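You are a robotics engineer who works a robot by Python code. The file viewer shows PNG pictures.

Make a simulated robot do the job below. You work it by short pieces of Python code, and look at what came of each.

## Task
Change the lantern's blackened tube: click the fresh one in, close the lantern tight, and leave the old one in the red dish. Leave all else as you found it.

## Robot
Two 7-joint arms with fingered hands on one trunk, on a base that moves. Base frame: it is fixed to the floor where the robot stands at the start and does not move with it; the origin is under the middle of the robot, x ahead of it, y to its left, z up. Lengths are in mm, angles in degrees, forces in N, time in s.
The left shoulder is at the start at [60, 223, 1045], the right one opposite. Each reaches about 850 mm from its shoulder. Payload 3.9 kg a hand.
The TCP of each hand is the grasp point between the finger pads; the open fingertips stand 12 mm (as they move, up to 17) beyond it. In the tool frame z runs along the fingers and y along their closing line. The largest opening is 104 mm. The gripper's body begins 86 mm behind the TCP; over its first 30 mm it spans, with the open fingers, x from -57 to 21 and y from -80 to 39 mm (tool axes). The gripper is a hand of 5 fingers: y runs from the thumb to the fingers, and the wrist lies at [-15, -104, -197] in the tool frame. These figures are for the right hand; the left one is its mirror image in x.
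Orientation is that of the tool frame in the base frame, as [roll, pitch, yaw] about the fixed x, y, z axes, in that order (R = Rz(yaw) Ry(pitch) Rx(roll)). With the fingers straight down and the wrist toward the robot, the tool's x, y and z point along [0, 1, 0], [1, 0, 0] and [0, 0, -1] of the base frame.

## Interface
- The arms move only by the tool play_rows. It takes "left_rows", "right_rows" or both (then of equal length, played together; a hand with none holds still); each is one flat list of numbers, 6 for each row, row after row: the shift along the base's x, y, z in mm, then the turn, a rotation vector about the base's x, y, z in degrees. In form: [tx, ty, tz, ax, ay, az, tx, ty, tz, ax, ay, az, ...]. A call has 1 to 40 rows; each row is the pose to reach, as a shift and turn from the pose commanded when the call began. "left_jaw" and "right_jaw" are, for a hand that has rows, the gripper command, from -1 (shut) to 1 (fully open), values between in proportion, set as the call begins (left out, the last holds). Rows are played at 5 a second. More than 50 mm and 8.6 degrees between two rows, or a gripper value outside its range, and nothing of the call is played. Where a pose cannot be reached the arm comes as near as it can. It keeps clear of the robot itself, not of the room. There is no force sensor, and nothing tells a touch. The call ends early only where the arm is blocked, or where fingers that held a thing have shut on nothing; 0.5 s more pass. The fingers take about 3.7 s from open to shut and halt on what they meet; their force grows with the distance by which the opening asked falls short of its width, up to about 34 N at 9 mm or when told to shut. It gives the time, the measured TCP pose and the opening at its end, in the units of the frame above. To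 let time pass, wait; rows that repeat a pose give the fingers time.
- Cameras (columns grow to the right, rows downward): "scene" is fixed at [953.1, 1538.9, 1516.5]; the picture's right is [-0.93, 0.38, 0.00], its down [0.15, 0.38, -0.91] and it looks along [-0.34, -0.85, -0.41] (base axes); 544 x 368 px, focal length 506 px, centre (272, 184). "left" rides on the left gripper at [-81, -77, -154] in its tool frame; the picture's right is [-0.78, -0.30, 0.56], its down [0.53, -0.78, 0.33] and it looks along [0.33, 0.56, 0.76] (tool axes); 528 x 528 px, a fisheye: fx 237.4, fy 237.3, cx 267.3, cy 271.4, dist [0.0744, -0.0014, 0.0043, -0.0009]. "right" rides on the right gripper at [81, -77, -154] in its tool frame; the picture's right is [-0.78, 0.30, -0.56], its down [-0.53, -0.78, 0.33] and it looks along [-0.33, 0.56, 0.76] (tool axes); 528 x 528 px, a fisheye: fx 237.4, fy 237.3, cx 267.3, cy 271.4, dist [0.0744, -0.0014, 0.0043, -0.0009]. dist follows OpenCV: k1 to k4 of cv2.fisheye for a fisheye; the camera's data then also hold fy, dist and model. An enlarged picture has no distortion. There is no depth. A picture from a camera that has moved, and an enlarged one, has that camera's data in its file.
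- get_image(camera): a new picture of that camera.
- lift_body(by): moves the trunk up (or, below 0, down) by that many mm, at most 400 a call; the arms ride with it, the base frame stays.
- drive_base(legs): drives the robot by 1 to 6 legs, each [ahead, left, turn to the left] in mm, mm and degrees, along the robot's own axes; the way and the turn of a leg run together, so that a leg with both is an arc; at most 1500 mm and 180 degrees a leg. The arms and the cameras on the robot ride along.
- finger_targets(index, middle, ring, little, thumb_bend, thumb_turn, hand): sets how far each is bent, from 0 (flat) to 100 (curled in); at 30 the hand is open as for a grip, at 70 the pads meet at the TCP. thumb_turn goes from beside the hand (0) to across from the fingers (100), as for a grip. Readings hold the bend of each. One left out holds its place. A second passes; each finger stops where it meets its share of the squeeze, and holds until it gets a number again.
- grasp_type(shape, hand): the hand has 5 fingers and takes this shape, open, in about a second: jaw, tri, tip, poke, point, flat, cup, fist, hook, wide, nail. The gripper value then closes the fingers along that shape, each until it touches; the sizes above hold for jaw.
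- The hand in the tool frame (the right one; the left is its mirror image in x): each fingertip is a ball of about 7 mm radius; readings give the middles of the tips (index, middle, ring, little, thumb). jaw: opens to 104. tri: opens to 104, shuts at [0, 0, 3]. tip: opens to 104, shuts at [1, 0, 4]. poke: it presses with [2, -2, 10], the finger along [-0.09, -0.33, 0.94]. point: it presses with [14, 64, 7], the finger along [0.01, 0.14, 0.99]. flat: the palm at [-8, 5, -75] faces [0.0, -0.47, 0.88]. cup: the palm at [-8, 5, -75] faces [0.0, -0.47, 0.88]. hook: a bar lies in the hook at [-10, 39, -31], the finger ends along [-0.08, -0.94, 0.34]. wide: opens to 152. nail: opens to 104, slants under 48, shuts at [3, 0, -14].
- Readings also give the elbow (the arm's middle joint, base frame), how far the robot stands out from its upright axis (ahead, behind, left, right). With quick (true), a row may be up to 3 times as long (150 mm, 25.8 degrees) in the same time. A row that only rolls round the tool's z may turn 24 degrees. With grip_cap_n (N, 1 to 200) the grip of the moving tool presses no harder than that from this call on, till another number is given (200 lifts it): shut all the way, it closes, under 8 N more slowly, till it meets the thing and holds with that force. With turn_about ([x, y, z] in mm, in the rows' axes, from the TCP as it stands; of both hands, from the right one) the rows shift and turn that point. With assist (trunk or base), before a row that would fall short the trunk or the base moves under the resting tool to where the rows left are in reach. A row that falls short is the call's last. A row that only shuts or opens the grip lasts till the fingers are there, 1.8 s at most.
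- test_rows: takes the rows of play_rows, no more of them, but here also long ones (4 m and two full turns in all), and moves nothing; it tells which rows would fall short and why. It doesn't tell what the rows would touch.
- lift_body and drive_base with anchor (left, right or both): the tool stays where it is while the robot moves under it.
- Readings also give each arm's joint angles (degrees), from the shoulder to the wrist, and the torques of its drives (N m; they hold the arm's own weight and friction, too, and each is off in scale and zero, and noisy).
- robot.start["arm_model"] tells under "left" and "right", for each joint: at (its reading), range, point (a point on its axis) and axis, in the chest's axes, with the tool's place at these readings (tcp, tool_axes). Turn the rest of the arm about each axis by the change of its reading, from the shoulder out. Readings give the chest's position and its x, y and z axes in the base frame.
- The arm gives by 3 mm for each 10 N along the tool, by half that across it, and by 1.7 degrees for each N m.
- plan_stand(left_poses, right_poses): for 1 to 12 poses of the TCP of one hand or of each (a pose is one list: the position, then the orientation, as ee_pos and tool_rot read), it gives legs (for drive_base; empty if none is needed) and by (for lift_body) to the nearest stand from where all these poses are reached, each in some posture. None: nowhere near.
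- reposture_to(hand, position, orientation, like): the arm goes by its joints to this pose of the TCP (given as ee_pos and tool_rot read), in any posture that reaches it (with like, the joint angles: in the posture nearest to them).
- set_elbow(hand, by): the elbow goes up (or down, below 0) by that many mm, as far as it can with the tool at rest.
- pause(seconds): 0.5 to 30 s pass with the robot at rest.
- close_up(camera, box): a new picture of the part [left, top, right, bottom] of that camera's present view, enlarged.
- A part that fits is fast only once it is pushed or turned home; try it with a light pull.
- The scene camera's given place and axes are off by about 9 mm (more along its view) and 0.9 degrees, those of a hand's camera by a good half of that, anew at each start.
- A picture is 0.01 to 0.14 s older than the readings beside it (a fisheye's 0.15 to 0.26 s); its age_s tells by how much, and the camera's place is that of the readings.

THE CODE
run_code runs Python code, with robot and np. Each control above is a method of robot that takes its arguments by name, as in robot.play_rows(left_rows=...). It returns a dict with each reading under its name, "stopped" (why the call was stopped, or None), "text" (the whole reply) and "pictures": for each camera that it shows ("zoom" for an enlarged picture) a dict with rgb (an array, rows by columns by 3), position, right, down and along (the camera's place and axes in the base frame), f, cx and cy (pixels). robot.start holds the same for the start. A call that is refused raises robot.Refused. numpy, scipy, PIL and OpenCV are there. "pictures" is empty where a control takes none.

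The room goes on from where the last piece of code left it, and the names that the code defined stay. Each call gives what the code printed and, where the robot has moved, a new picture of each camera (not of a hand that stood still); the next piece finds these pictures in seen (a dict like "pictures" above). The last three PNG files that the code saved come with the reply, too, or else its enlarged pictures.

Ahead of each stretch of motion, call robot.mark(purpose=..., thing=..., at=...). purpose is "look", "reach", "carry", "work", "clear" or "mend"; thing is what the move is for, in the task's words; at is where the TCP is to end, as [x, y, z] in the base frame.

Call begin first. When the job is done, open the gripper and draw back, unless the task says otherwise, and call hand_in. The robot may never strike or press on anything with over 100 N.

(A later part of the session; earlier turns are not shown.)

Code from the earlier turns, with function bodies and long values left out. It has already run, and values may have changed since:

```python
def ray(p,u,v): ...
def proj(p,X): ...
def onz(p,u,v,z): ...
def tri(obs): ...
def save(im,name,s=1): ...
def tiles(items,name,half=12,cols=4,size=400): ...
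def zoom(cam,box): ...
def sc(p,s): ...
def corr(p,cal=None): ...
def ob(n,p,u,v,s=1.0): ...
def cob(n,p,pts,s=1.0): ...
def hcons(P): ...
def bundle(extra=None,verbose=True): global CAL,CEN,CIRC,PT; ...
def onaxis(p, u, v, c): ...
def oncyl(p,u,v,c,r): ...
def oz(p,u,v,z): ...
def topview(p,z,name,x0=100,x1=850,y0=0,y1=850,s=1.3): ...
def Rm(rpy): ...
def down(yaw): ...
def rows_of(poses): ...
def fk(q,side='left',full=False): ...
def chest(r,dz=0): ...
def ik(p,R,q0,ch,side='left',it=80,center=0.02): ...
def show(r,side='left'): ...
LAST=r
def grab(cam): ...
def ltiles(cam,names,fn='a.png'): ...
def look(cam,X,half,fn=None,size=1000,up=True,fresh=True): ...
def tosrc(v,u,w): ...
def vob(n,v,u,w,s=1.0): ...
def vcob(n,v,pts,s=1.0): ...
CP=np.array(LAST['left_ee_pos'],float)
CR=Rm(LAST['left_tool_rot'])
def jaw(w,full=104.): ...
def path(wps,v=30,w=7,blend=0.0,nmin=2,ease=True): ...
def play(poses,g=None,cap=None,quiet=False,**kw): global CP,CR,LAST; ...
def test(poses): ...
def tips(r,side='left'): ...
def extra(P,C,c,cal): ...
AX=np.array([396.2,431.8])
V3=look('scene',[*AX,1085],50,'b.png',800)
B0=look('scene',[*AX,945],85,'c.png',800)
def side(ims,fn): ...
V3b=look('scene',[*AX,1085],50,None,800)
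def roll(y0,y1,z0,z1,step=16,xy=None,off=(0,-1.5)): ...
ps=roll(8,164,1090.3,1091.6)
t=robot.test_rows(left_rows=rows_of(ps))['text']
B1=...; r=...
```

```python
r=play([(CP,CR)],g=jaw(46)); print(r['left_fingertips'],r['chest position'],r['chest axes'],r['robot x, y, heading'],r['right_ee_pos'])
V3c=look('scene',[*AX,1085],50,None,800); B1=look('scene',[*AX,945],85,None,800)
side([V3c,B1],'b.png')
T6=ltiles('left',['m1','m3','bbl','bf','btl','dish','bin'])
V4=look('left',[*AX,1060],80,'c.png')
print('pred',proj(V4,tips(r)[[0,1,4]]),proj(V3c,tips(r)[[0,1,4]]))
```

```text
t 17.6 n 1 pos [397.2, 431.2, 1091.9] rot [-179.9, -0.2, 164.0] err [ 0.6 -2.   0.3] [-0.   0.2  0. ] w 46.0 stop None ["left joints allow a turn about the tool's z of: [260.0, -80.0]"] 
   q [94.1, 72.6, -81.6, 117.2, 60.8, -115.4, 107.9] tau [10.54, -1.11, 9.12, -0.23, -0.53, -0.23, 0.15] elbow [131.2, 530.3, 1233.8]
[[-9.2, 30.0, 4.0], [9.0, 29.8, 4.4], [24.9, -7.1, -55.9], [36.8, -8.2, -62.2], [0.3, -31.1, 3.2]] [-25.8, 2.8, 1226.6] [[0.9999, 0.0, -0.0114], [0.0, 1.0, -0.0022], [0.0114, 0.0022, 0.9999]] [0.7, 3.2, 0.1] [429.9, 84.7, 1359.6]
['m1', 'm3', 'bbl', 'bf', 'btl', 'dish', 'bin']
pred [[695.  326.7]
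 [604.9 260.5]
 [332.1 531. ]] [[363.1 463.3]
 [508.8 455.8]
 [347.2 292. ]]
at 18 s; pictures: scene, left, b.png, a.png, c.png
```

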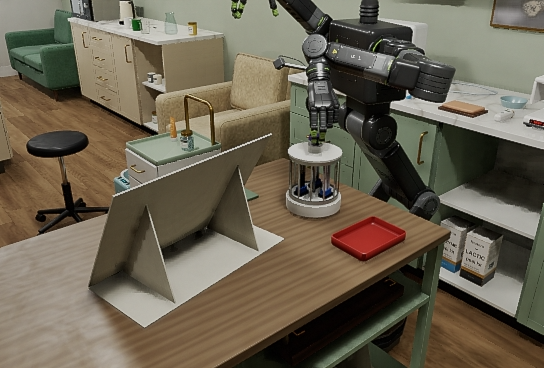

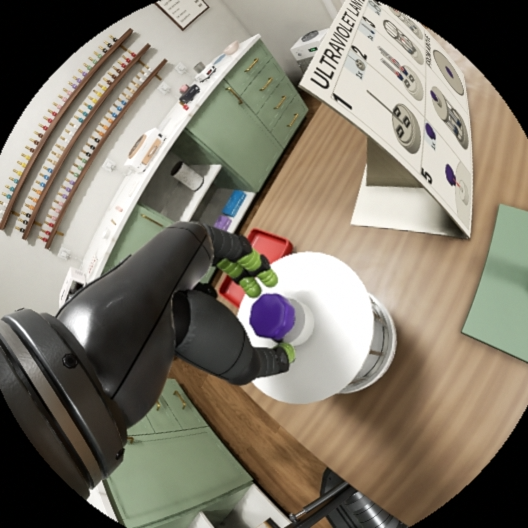

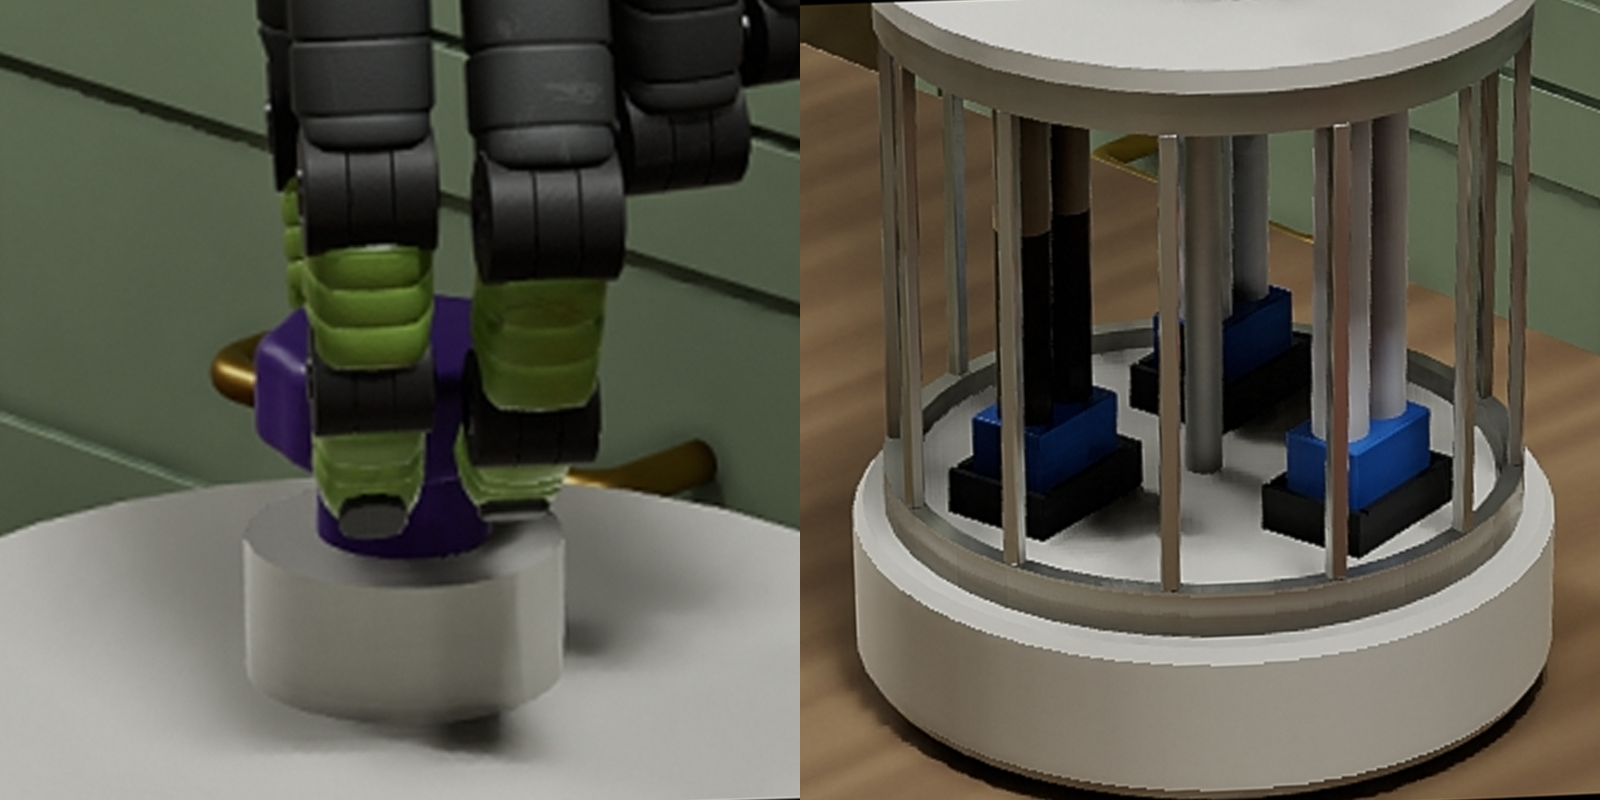

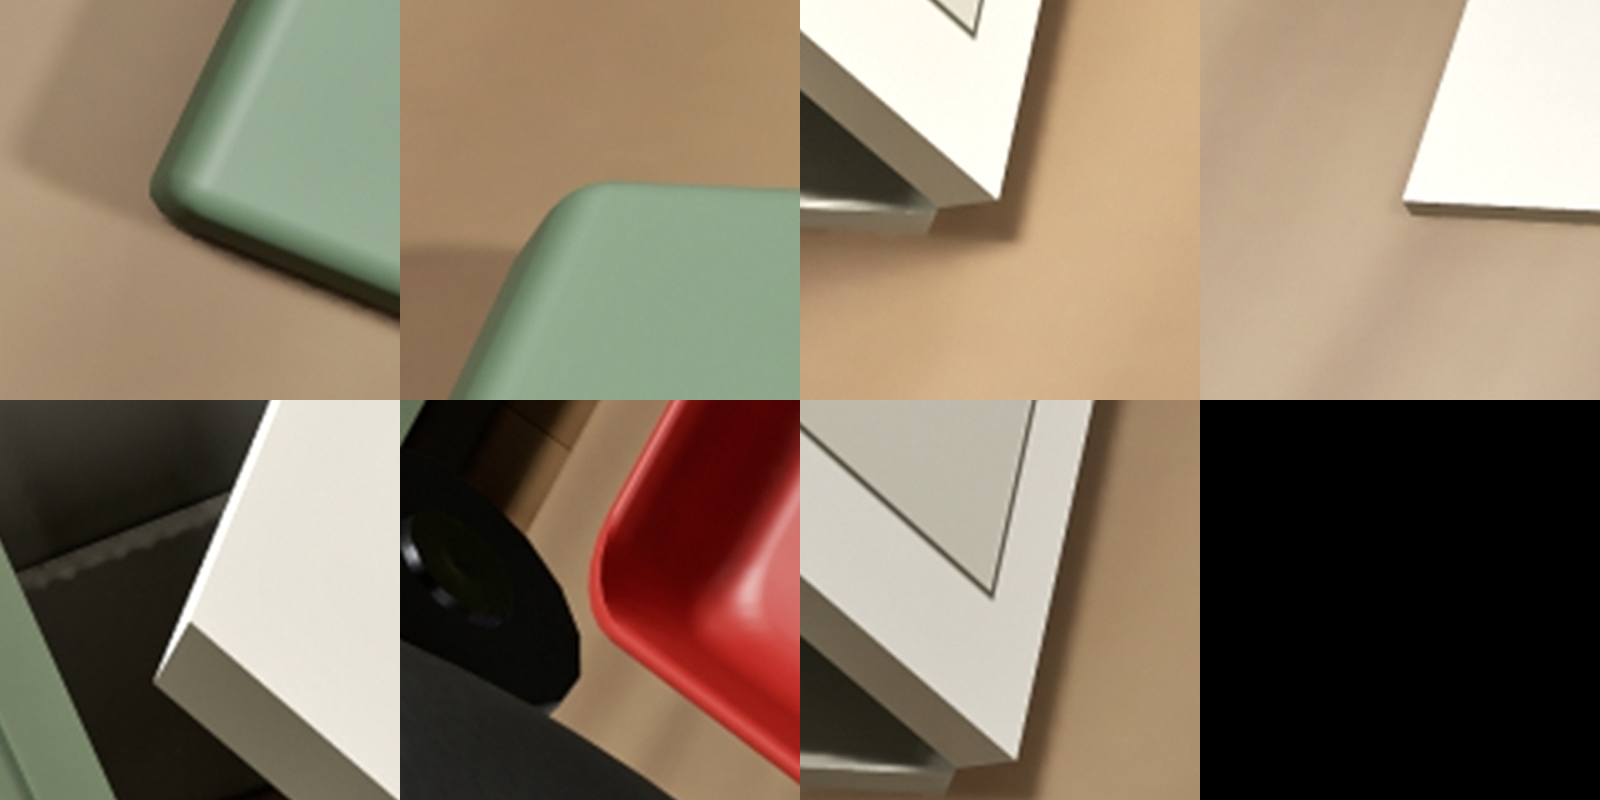

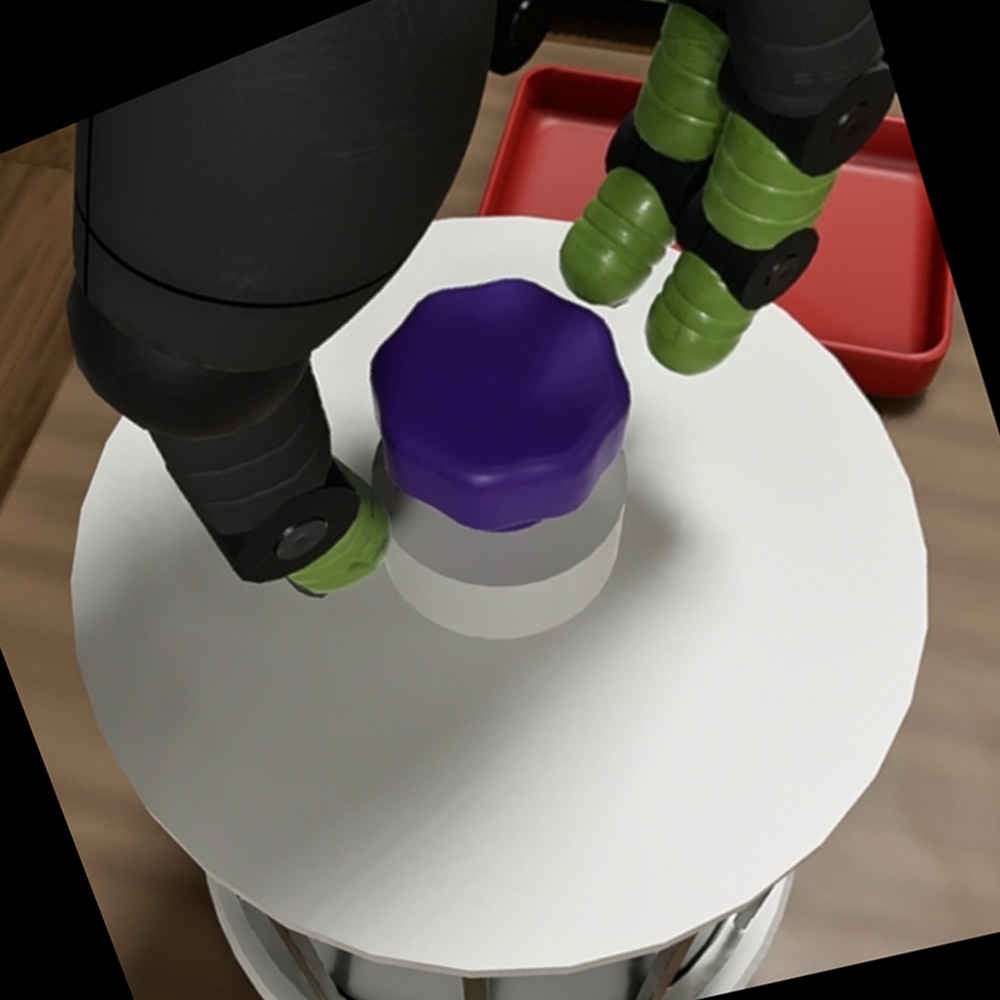

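```python
def sync(gain=0.7):
    global CP
    CP=CP+gain*(np.array(LAST['left_ee_pos'])-CP)
def rests(): return LAST['left_ee_pos']
sync(0.7)
KZ=1090.6; STR=1; KV=[]
def stroke(rise=1.3,first_open=True):
    global KZ,STR
    if first_open: play([(CP,CR)],g=jaw(44),quiet=True)
    play(roll(YAW,-17,CP[2],KZ,step=20,off=(0,-1)))
    sync(0.5)
    r=play([(CP,CR)],g=-1,cap=14,quiet=True); print(r['left_fingertips'],r['left_width'])
    r=play(roll(-17,163,KZ,KZ+rise,step=16,off=(0,-1))); print(r['left_fingertips'])
    KZ+=0.62; STR+=1
    v=look('scene',[*AX,1085],50,None,800); KV.append(v); return v
YAW=164
v=stroke(first_open=False); YAW=163
B1=look('scene',[*AX,945],85,None,800); side([v,B1],'b.png')
```

```text
t 20.2 n 11 pos [396.9, 430.5, 1091.6] rot [179.5, 0.0, -17.0] err [ 1.  -0.3  1. ] [-0.5  0.1  0. ] w 46.0 stop None ["left joints allow a turn about the tool's z of: [80.0, -260.0]"] 
   q [92.4, 70.2, -80.7, 74.2, 125.6, -106.5, -93.8] tau [11.61, -0.77, 9.09, 0.22, 0.4, -0.13, 0.17] elbow [143.4, 524.6, 1234.3]
[[-8.9, 18.1, 4.3], [8.6, 17.7, 3.8], [24.7, -7.4, -60.6], [36.6, -8.6, -66.4], [0.3, -25.0, 2.7]] 27.2
t 25.1 n 13 pos [396.4, 434.7, 1090.5] rot [-180.0, 0.1, 163.3] err [-0.1  1.9 -1.4] [-0.  -0.1  0.3] w 27.1 stop None ["left joints allow a turn about the tool's z of: [260.0, -80.0]"] 
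   q [93.1, 73.1, -80.5, 117.5, 60.3, -115.1, 107.1] tau [10.37, -2.82, 9.4, 0.47, -0.19, 0.2, 0.18] elbow [126.7, 533.8, 1235.8]
[[-10.5, 17.6, 4.0], [9.0, 19.5, 3.9], [25.7, -4.7, -66.3], [36.7, -5.8, -71.5], [0.0, -23.7, 3.9]]
at 25 s; pictures: scene, left, b.png
```

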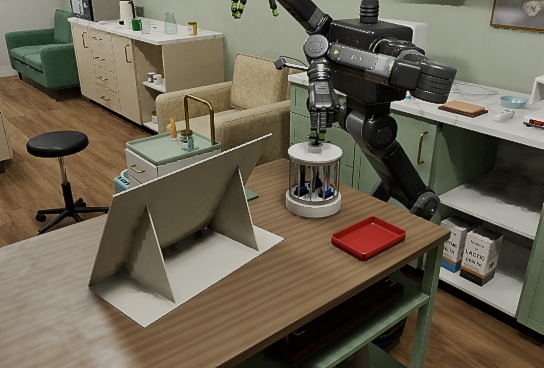

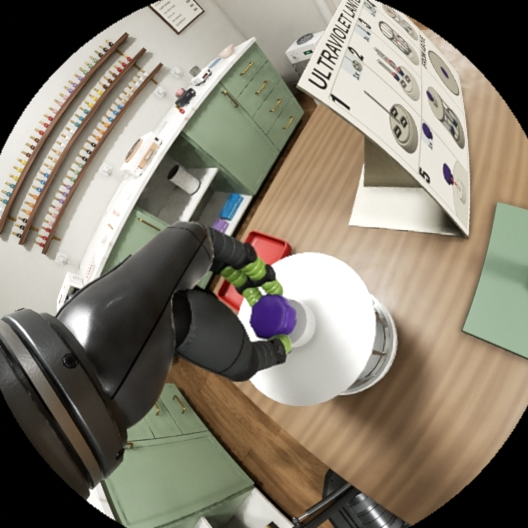

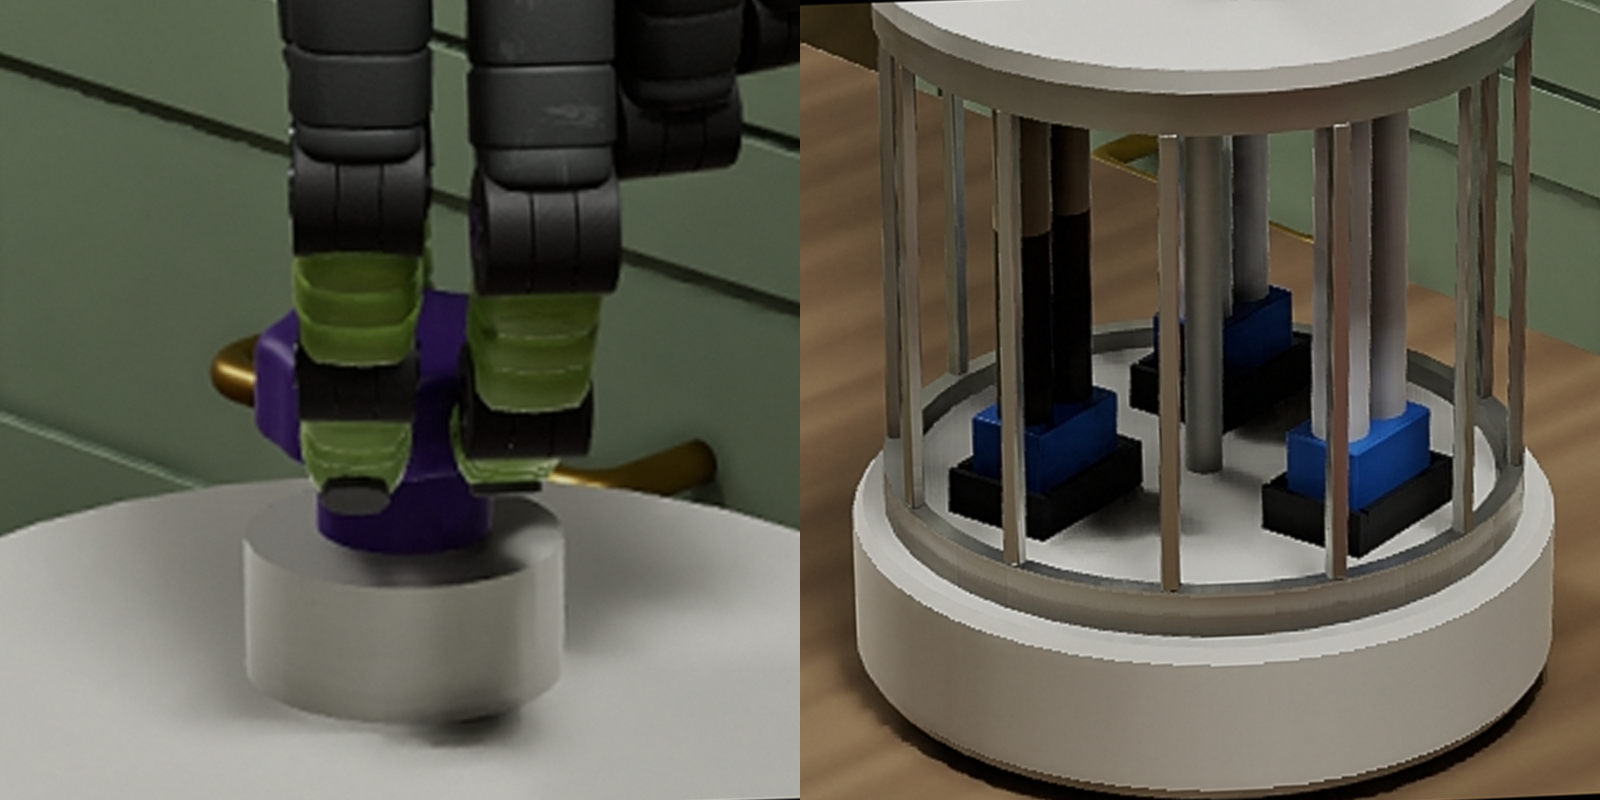

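```python
def neck(v):
    a=v['rgb'][430:640,385:425].astype(float); m=(a[...,2]-a[...,1]).mean(1); th=0.5*np.percentile(m[m>10],50)
    i=np.where(m>th)[0].max(); return 430+i+(m[i]-th)/(m[i]-m[i+1])
N0=neck(V3); PXMM=8*np.cos(np.arcsin(-V3['along'][2]))
def kh(v): return (N0-neck(v))/PXMM
print(N0,PXMM,kh(V3b),kh(V3c),kh(v))
for i in range(2):
    v=stroke(rise=2.0); h=kh(v); print('STROKE',STR,'knob up',round(h,2),'thread would give',round(STR*0.625,2))
    if abs(h-STR*0.625)>0.45: break
B1=look('scene',[*AX,945],85,None,800); side([v,B1],'b.png')
```

```text
561.9371428571428 7.54103497396245 0.04910233055608799 0.486575878106248 1.0892704010574186
t 29.4 n 11 pos [394.9, 430.9, 1091.6] rot [179.9, 0.0, -17.2] err [-1.   0.1  0.4] [-0.1  0.  -0.2] w 44.3 stop None ["left joints allow a turn about the tool's z of: [80.0, -260.0]"] 
   q [92.3, 70.4, -80.2, 74.7, 125.2, -106.6, -93.6] tau [12.01, -1.17, 9.42, 0.39, 0.4, 0.03, 0.2] elbow [141.5, 522.5, 1231.3]
[[-8.5, 19.1, 4.2], [8.7, 18.2, 4.0], [25.4, -6.7, -59.9], [36.1, -6.8, -67.2], [0.4, -25.1, 3.2]] 28.4
t 34.2 n 13 pos [396.8, 434.1, 1092.5] rot [179.6, 0.2, 163.2] err [ 0.3  1.3 -0.7] [ 0.3 -0.3  0.2] w 26.3 stop None ["left joints allow a turn about the tool's z of: [260.0, -80.0]"] 
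   q [92.5, 73.1, -79.8, 117.9, 59.8, -115.2, 107.0] tau [11.01, -1.62, 9.49, 0.3, -0.26, -0.62, 0.14] elbow [125.8, 530.1, 1235.2]
[[-8.5, 19.1, 4.2], [8.7, 18.2, 4.0], [25.7, -4.0, -67.1], [37.7, -5.0, -70.6], [-0.3, -25.0, 2.5]]
STROKE 3 knob up 1.76 thread would give 1.88
t 38.5 n 11 pos [396.0, 432.3, 1091.1] rot [179.7, -0.2, -17.2] err [ 0.1  1.5 -0.7] [-0.3 -0.1 -0.2] w 44.8 stop None ["left joints allow a turn about the tool's z of: [80.0, -260.0]"] 
   q [93.1, 70.3, -81.3, 74.4, 125.7, -106.4, -94.1] tau [11.96, -1.51, 9.49, 0.27, 0.5, -0.09, 0.16] elbow [144.8, 525.4, 1231.6]
[[-9.1, 18.7, 4.4], [7.2, 17.2, 4.3], [25.0, -7.4, -59.8], [35.5, -8.4, -65.8], [0.0, -25.0, 2.8]] 27.7
t 43.5 n 13 pos [395.9, 433.2, 1091.9] rot [179.9, 0.0, 163.1] err [-0.6  0.4 -1.9] [ 0.1 -0.   0.1] w 27.4 stop None ["left joints allow a turn about the tool's z of: [260.0, -80.0]"] 
   q [93.3, 73.0, -80.3, 117.5, 60.4, -115.3, 106.8] tau [11.82, -3.4, 10.68, 0.75, -0.13, 0.28, 0.12] elbow [126.9, 533.5, 1236.7]
[[-9.1, 18.7, 4.4], [9.4, 18.8, 4.0], [25.9, -3.5, -65.5], [37.3, -5.8, -70.7], [0.1, -23.4, 3.4]]
STROKE 4 knob up 2.36 thread would give 2.5
at 43 s; pictures: scene, b.png
```

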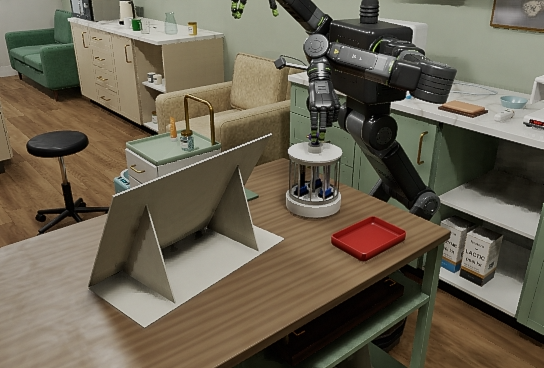

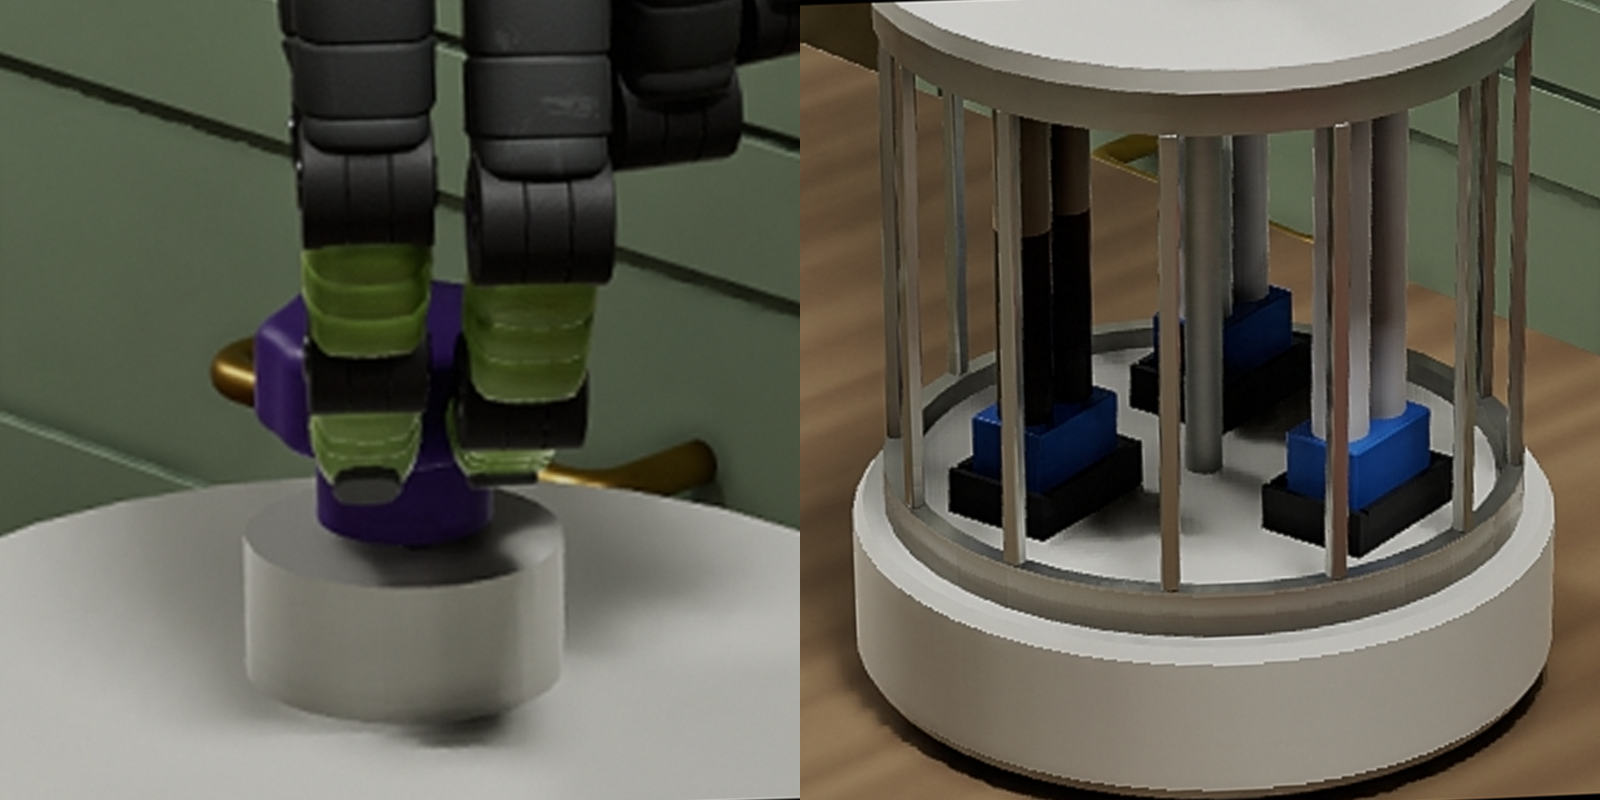

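```python
def stroke(rise=2.0):
    global KZ,STR
    play([(CP,CR)],g=jaw(44),quiet=True); sync(0.15)
    r=play(roll(YAW,-17,CP[2],KZ,step=20,off=(0,-1)),quiet=True); print('err free',np.array(r['left_ee_pos'])-CP); sync(0.15)
    r=play([(CP,CR)],g=-1,cap=14,quiet=True)
    r=play(roll(-17,163,KZ,KZ+rise,step=16,off=(0,-1)),quiet=True); print('err',np.array(r['left_ee_pos'])-CP,r['left_width'],r['left_joint torques'])
    KZ+=0.625; STR+=1
    v=look('scene',[*AX,1085],50,None,800); KV.append(v); return v
for i in range(4):
    v=stroke(); h=kh(v); print('STROKE',STR,'knob up',round(h,2),'thread would give',round(STR*0.625-0.14,2))
    if abs(h-(STR*0.625-0.14))>0.25: break
B1=look('scene',[*AX,945],85,None,800); side([v,B1],'b.png')
```

```text
err free [ 0.9 -0.6  0.5]
err [ 0.7  1.4 -0.4] 26.5 [10.22, -2.94, 9.48, 0.59, -0.13, 0.29, 0.19]
STROKE 5 knob up 2.94 thread would give 2.98
err free [-1.1 -1.5  0.2]
err [ 0.6  1.  -0.3] 25.2 [10.32, -3.01, 9.98, 0.65, -0.16, 0.36, 0.18]
STROKE 6 knob up 3.58 thread would give 3.61
err free [ 0.1 -0.4 -0.3]
err [-0.1  0.1 -1.5] 27.0 [10.65, -3.16, 10.18, 0.72, -0.16, 0.55, 0.23]
STROKE 7 knob up 4.23 thread would give 4.24
err free [-0.2 -0.1  0.6]
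err [ 0.7  3.  -2.4] 25.7 [10.44, -2.15, 9.85, 0.64, -0.03, -0.12, 0.2]
STROKE 8 knob up 4.75 thread would give 4.86
at 80 s; pictures: scene, b.png
```

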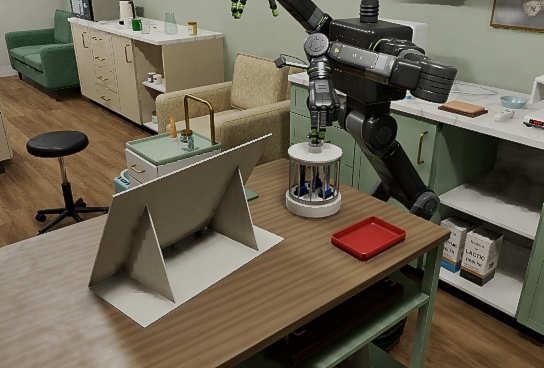

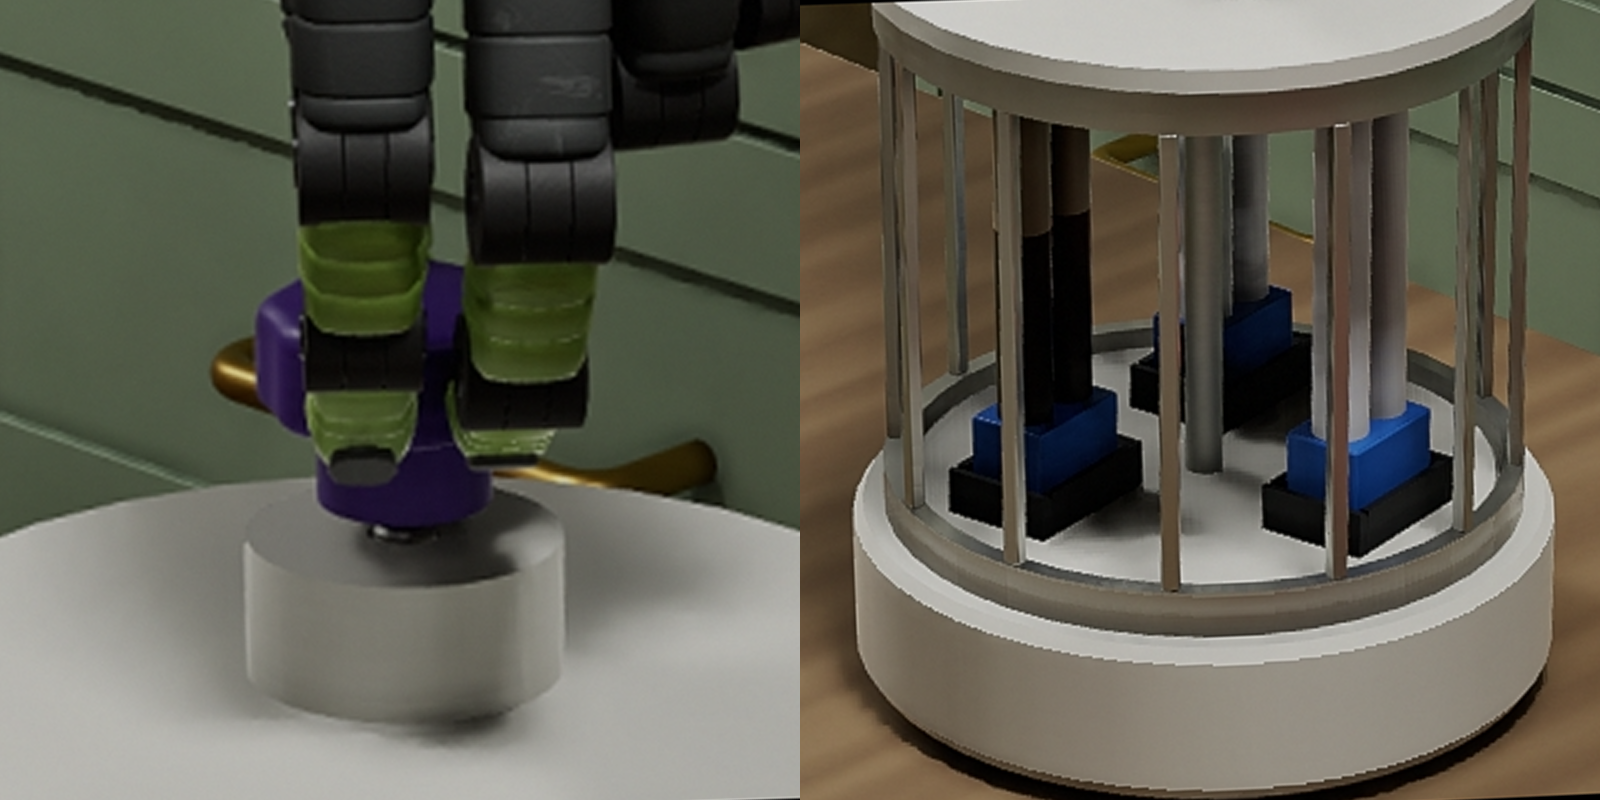

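```python
hp=h
for i in range(4):
    v=stroke(); h=kh(v); print('STROKE',STR,'knob up',round(h,2),'step',round(h-hp,2))
    if abs(h-hp-0.61)>0.2: break
    hp=h
B1=look('scene',[*AX,945],85,None,800); side([v,B1],'b.png')
```

```text
err free [ 0.9  1.  -0.8]
err [0.  0.3 0.6] 27.4 [9.98, -2.45, 9.0, 0.67, -0.05, 0.15, 0.18]
STROKE 9 knob up 7.0 step 2.25
at 89 s; pictures: scene, b.png
```

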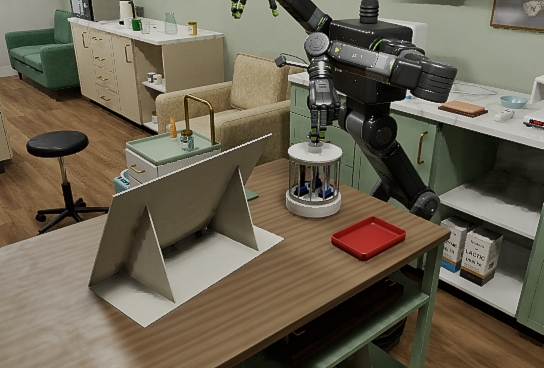

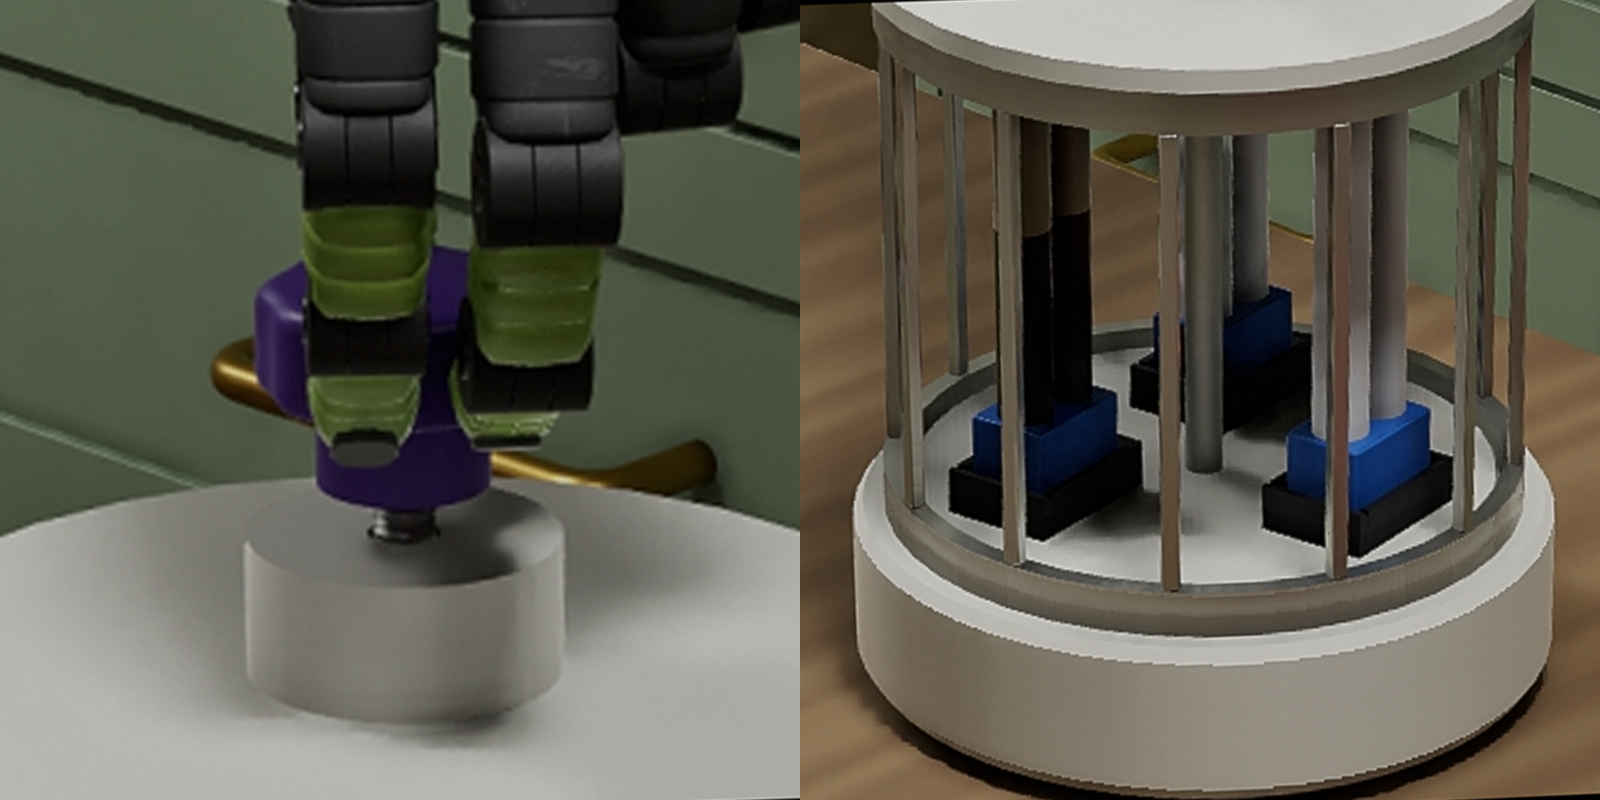

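```python
TZ=884.5
KP=np.array([246.,512.])
VK0=look('left',[*AX,1085],45,None,800); RK0=LAST
def totool(r,X): return Rm(r['left_tool_rot']).inv().apply(np.array(X)-np.array(r['left_ee_pos']))
def fromtool(r,X): return Rm(r['left_tool_rot']).apply(np.array(X))+np.array(r['left_ee_pos'])
c0=CP.copy()
def chain(*segs):
    """join path() segments, each given as (waypoints, kwargs)"""
    global CP,CR
    keep=(CP,CR); out=[]
    for wps,kw in segs:
        s=path(wps,**kw); out+=s; CP,CR=s[-1]
    CP,CR=keep; return out
ps=chain(([(c0+[0,0,12],None)],dict(v=5,ease=False)),
         ([(c0+[0,0,35],None),([290,490,1120],down(135)),([*KP,1040],down(125)),([*KP,915],down(125))],dict(v=32,blend=.8)))
test(ps)
robot.mark(purpose='carry',thing="the lantern's knob",at=[*KP,907])
r=play(ps); print(r['left_fingertips'])
VK1=look('left',fromtool(r,totool(RK0,[*AX,1085])),45,None,800); side([VK0,VK1],'a.png')
v=look('scene',[*KP,900],45,None,800); v2=look('scene',[*AX,1070],30,None,800); side([v,v2],'b.png')
```

```text
every row is in reach
t 94.0 n 17 pos [245.5, 512.7, 914.4] rot [-179.8, 0.0, 125.1] err [-0.5  0.7 -0.6] [-0.1  0.2  0.1] w 25.5 stop None ["left joints allow a turn about the tool's z of: [220.0, -110.0]"] 
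   q [105.9, 122.7, -123.7, 131.1, 38.1, -57.7, 59.5] tau [0.4, -4.92, 8.9, 2.63, -0.38, 0.49, 0.2] elbow [-139.8, 505.0, 1171.5]
[[-7.9, 17.9, 3.9], [7.9, 18.4, 3.8], [25.5, -5.0, -65.7], [37.7, -6.1, -70.9], [1.3, -24.3, 2.8]]
at 94 s; pictures: scene, left, a.png, b.png
```

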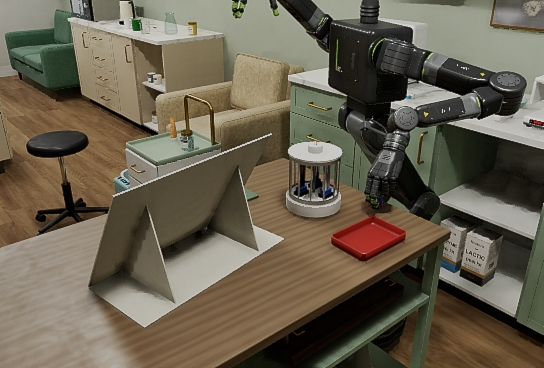

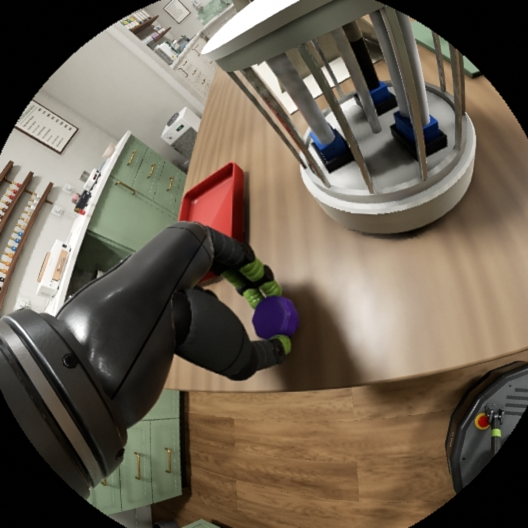

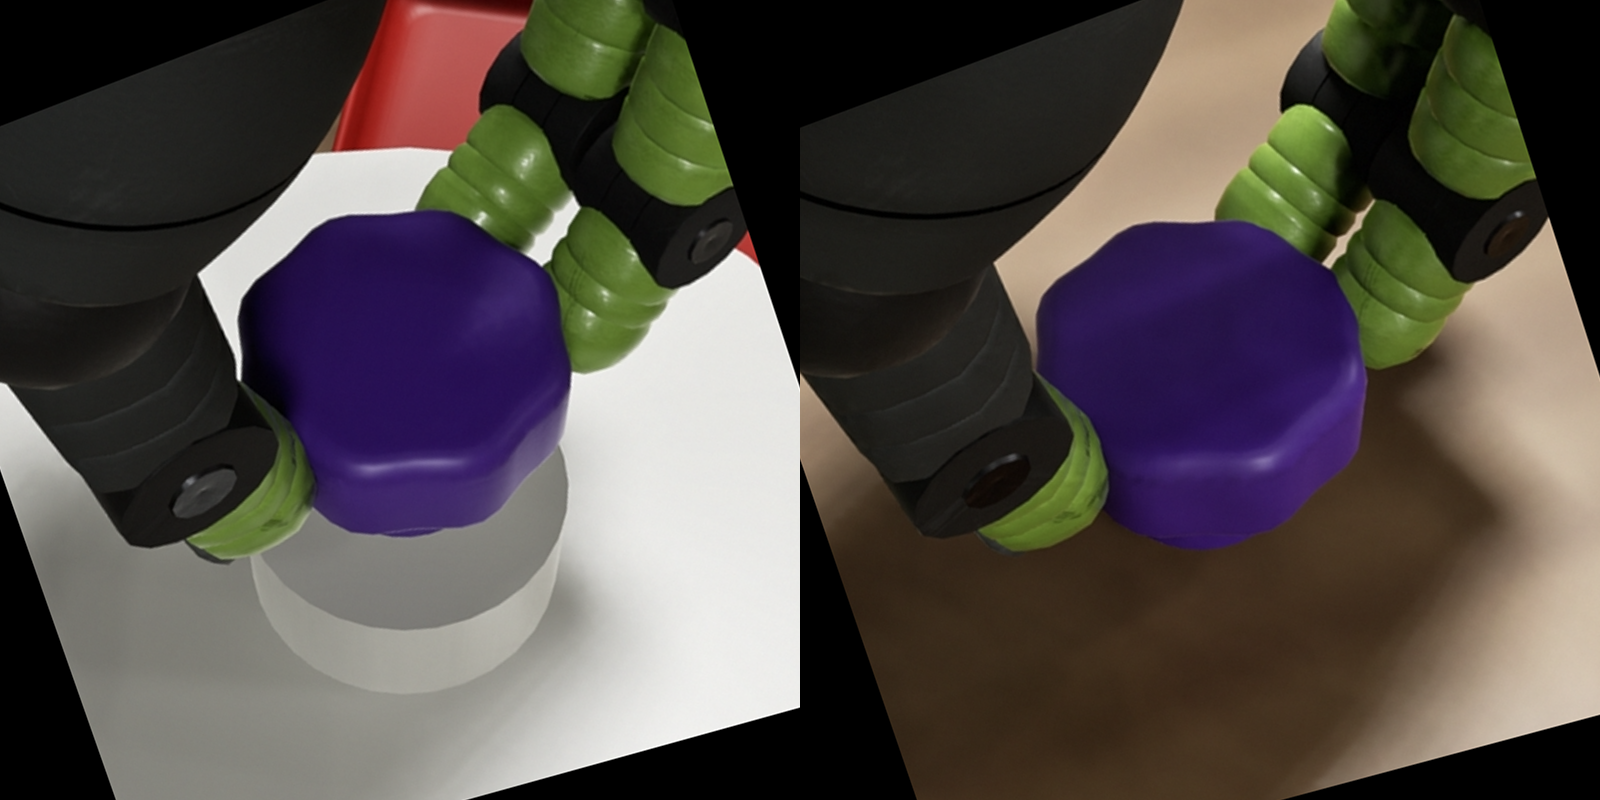

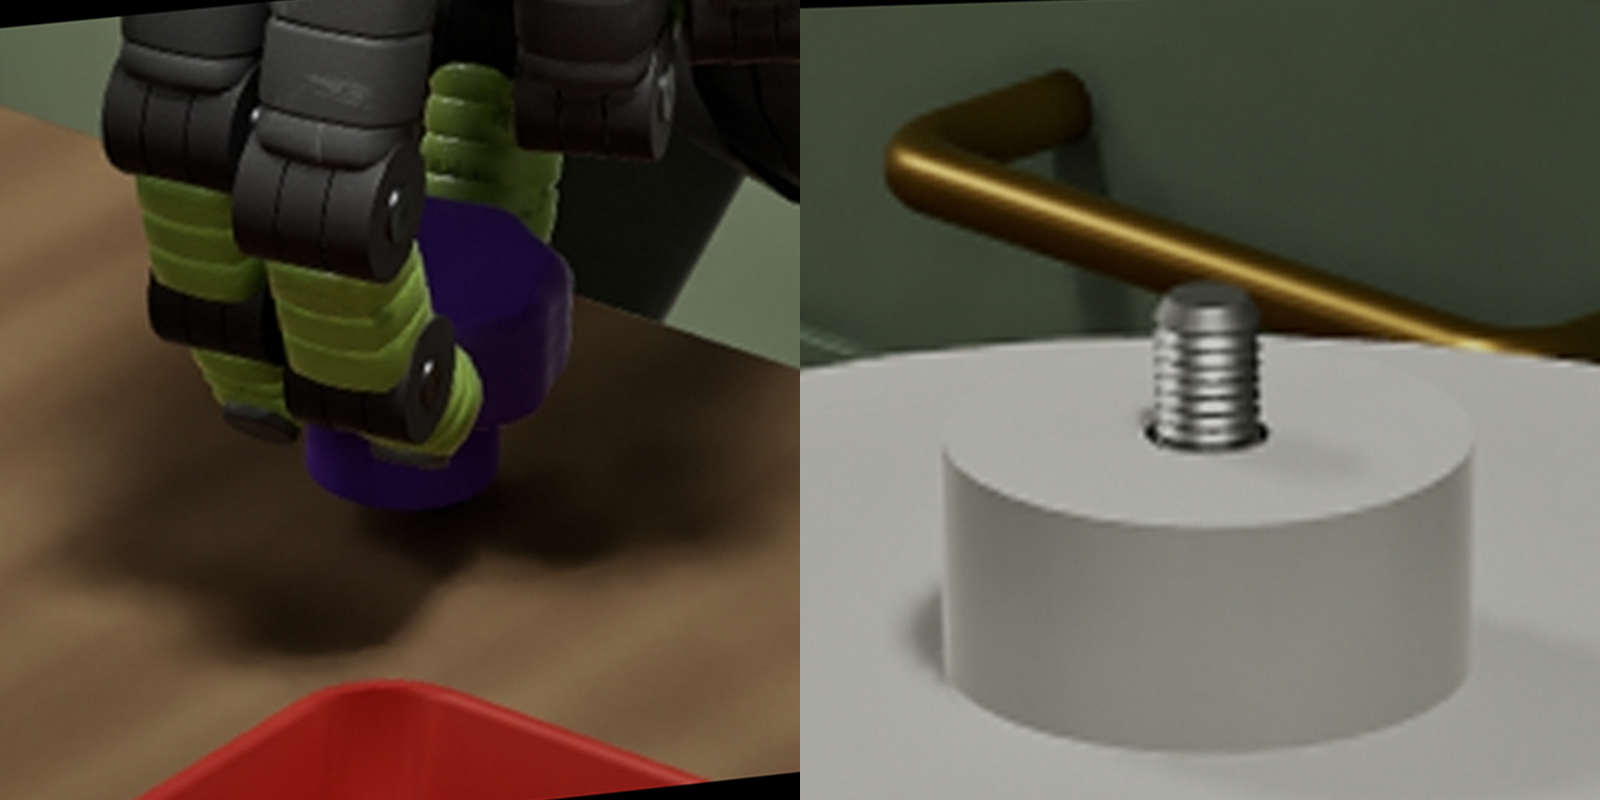

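```python
r=play(path([([*KP,906.6],None)],v=4))
va=look('scene',[*KP,900],45,None,800)
robot.mark(purpose='clear',thing="the lantern's knob",at=[*KP,930])
r=play([(CP,CR)],g=jaw(58)); RKP=r
vb=look('scene',[*KP,900],45,None,800); side([va,vb],'b.png')
VS1=look('left',[*AX,940],75,'a.png',1100)
VKP=look('left',[*KP,900],45,'c.png',800)
```

```text
t 95.1 n 4 pos [247.3, 511.0, 909.5] rot [-180.0, -0.1, 125.0] err [ 1.3 -1.   2.9] [0.1 0.1 0. ] w 26.3 stop None ["left joints allow a turn about the tool's z of: [30.0, -110.0]"] 
   q [106.1, 122.2, -125.4, 130.5, 36.6, -56.8, 60.5] tau [-0.41, -4.99, 6.7, 2.14, -0.29, 0.5, 0.19] elbow [-139.3, 509.9, 1172.2]
t 96.8 n 1 pos [248.0, 511.4, 906.9] rot [-179.9, 0.0, 125.0] err [ 2.  -0.6  0.3] [-0.1  0.1 -0. ] w 57.4 stop None ["left joints allow a turn about the tool's z of: [30.0, -110.0]"] 
   q [106.1, 122.2, -125.6, 130.4, 36.5, -56.7, 60.7] tau [-0.14, -4.36, 8.82, 2.92, -0.46, 0.55, 0.18] elbow [-139.3, 509.9, 1172.2]
at 97 s; pictures: scene, left, b.png, a.png, c.png
```

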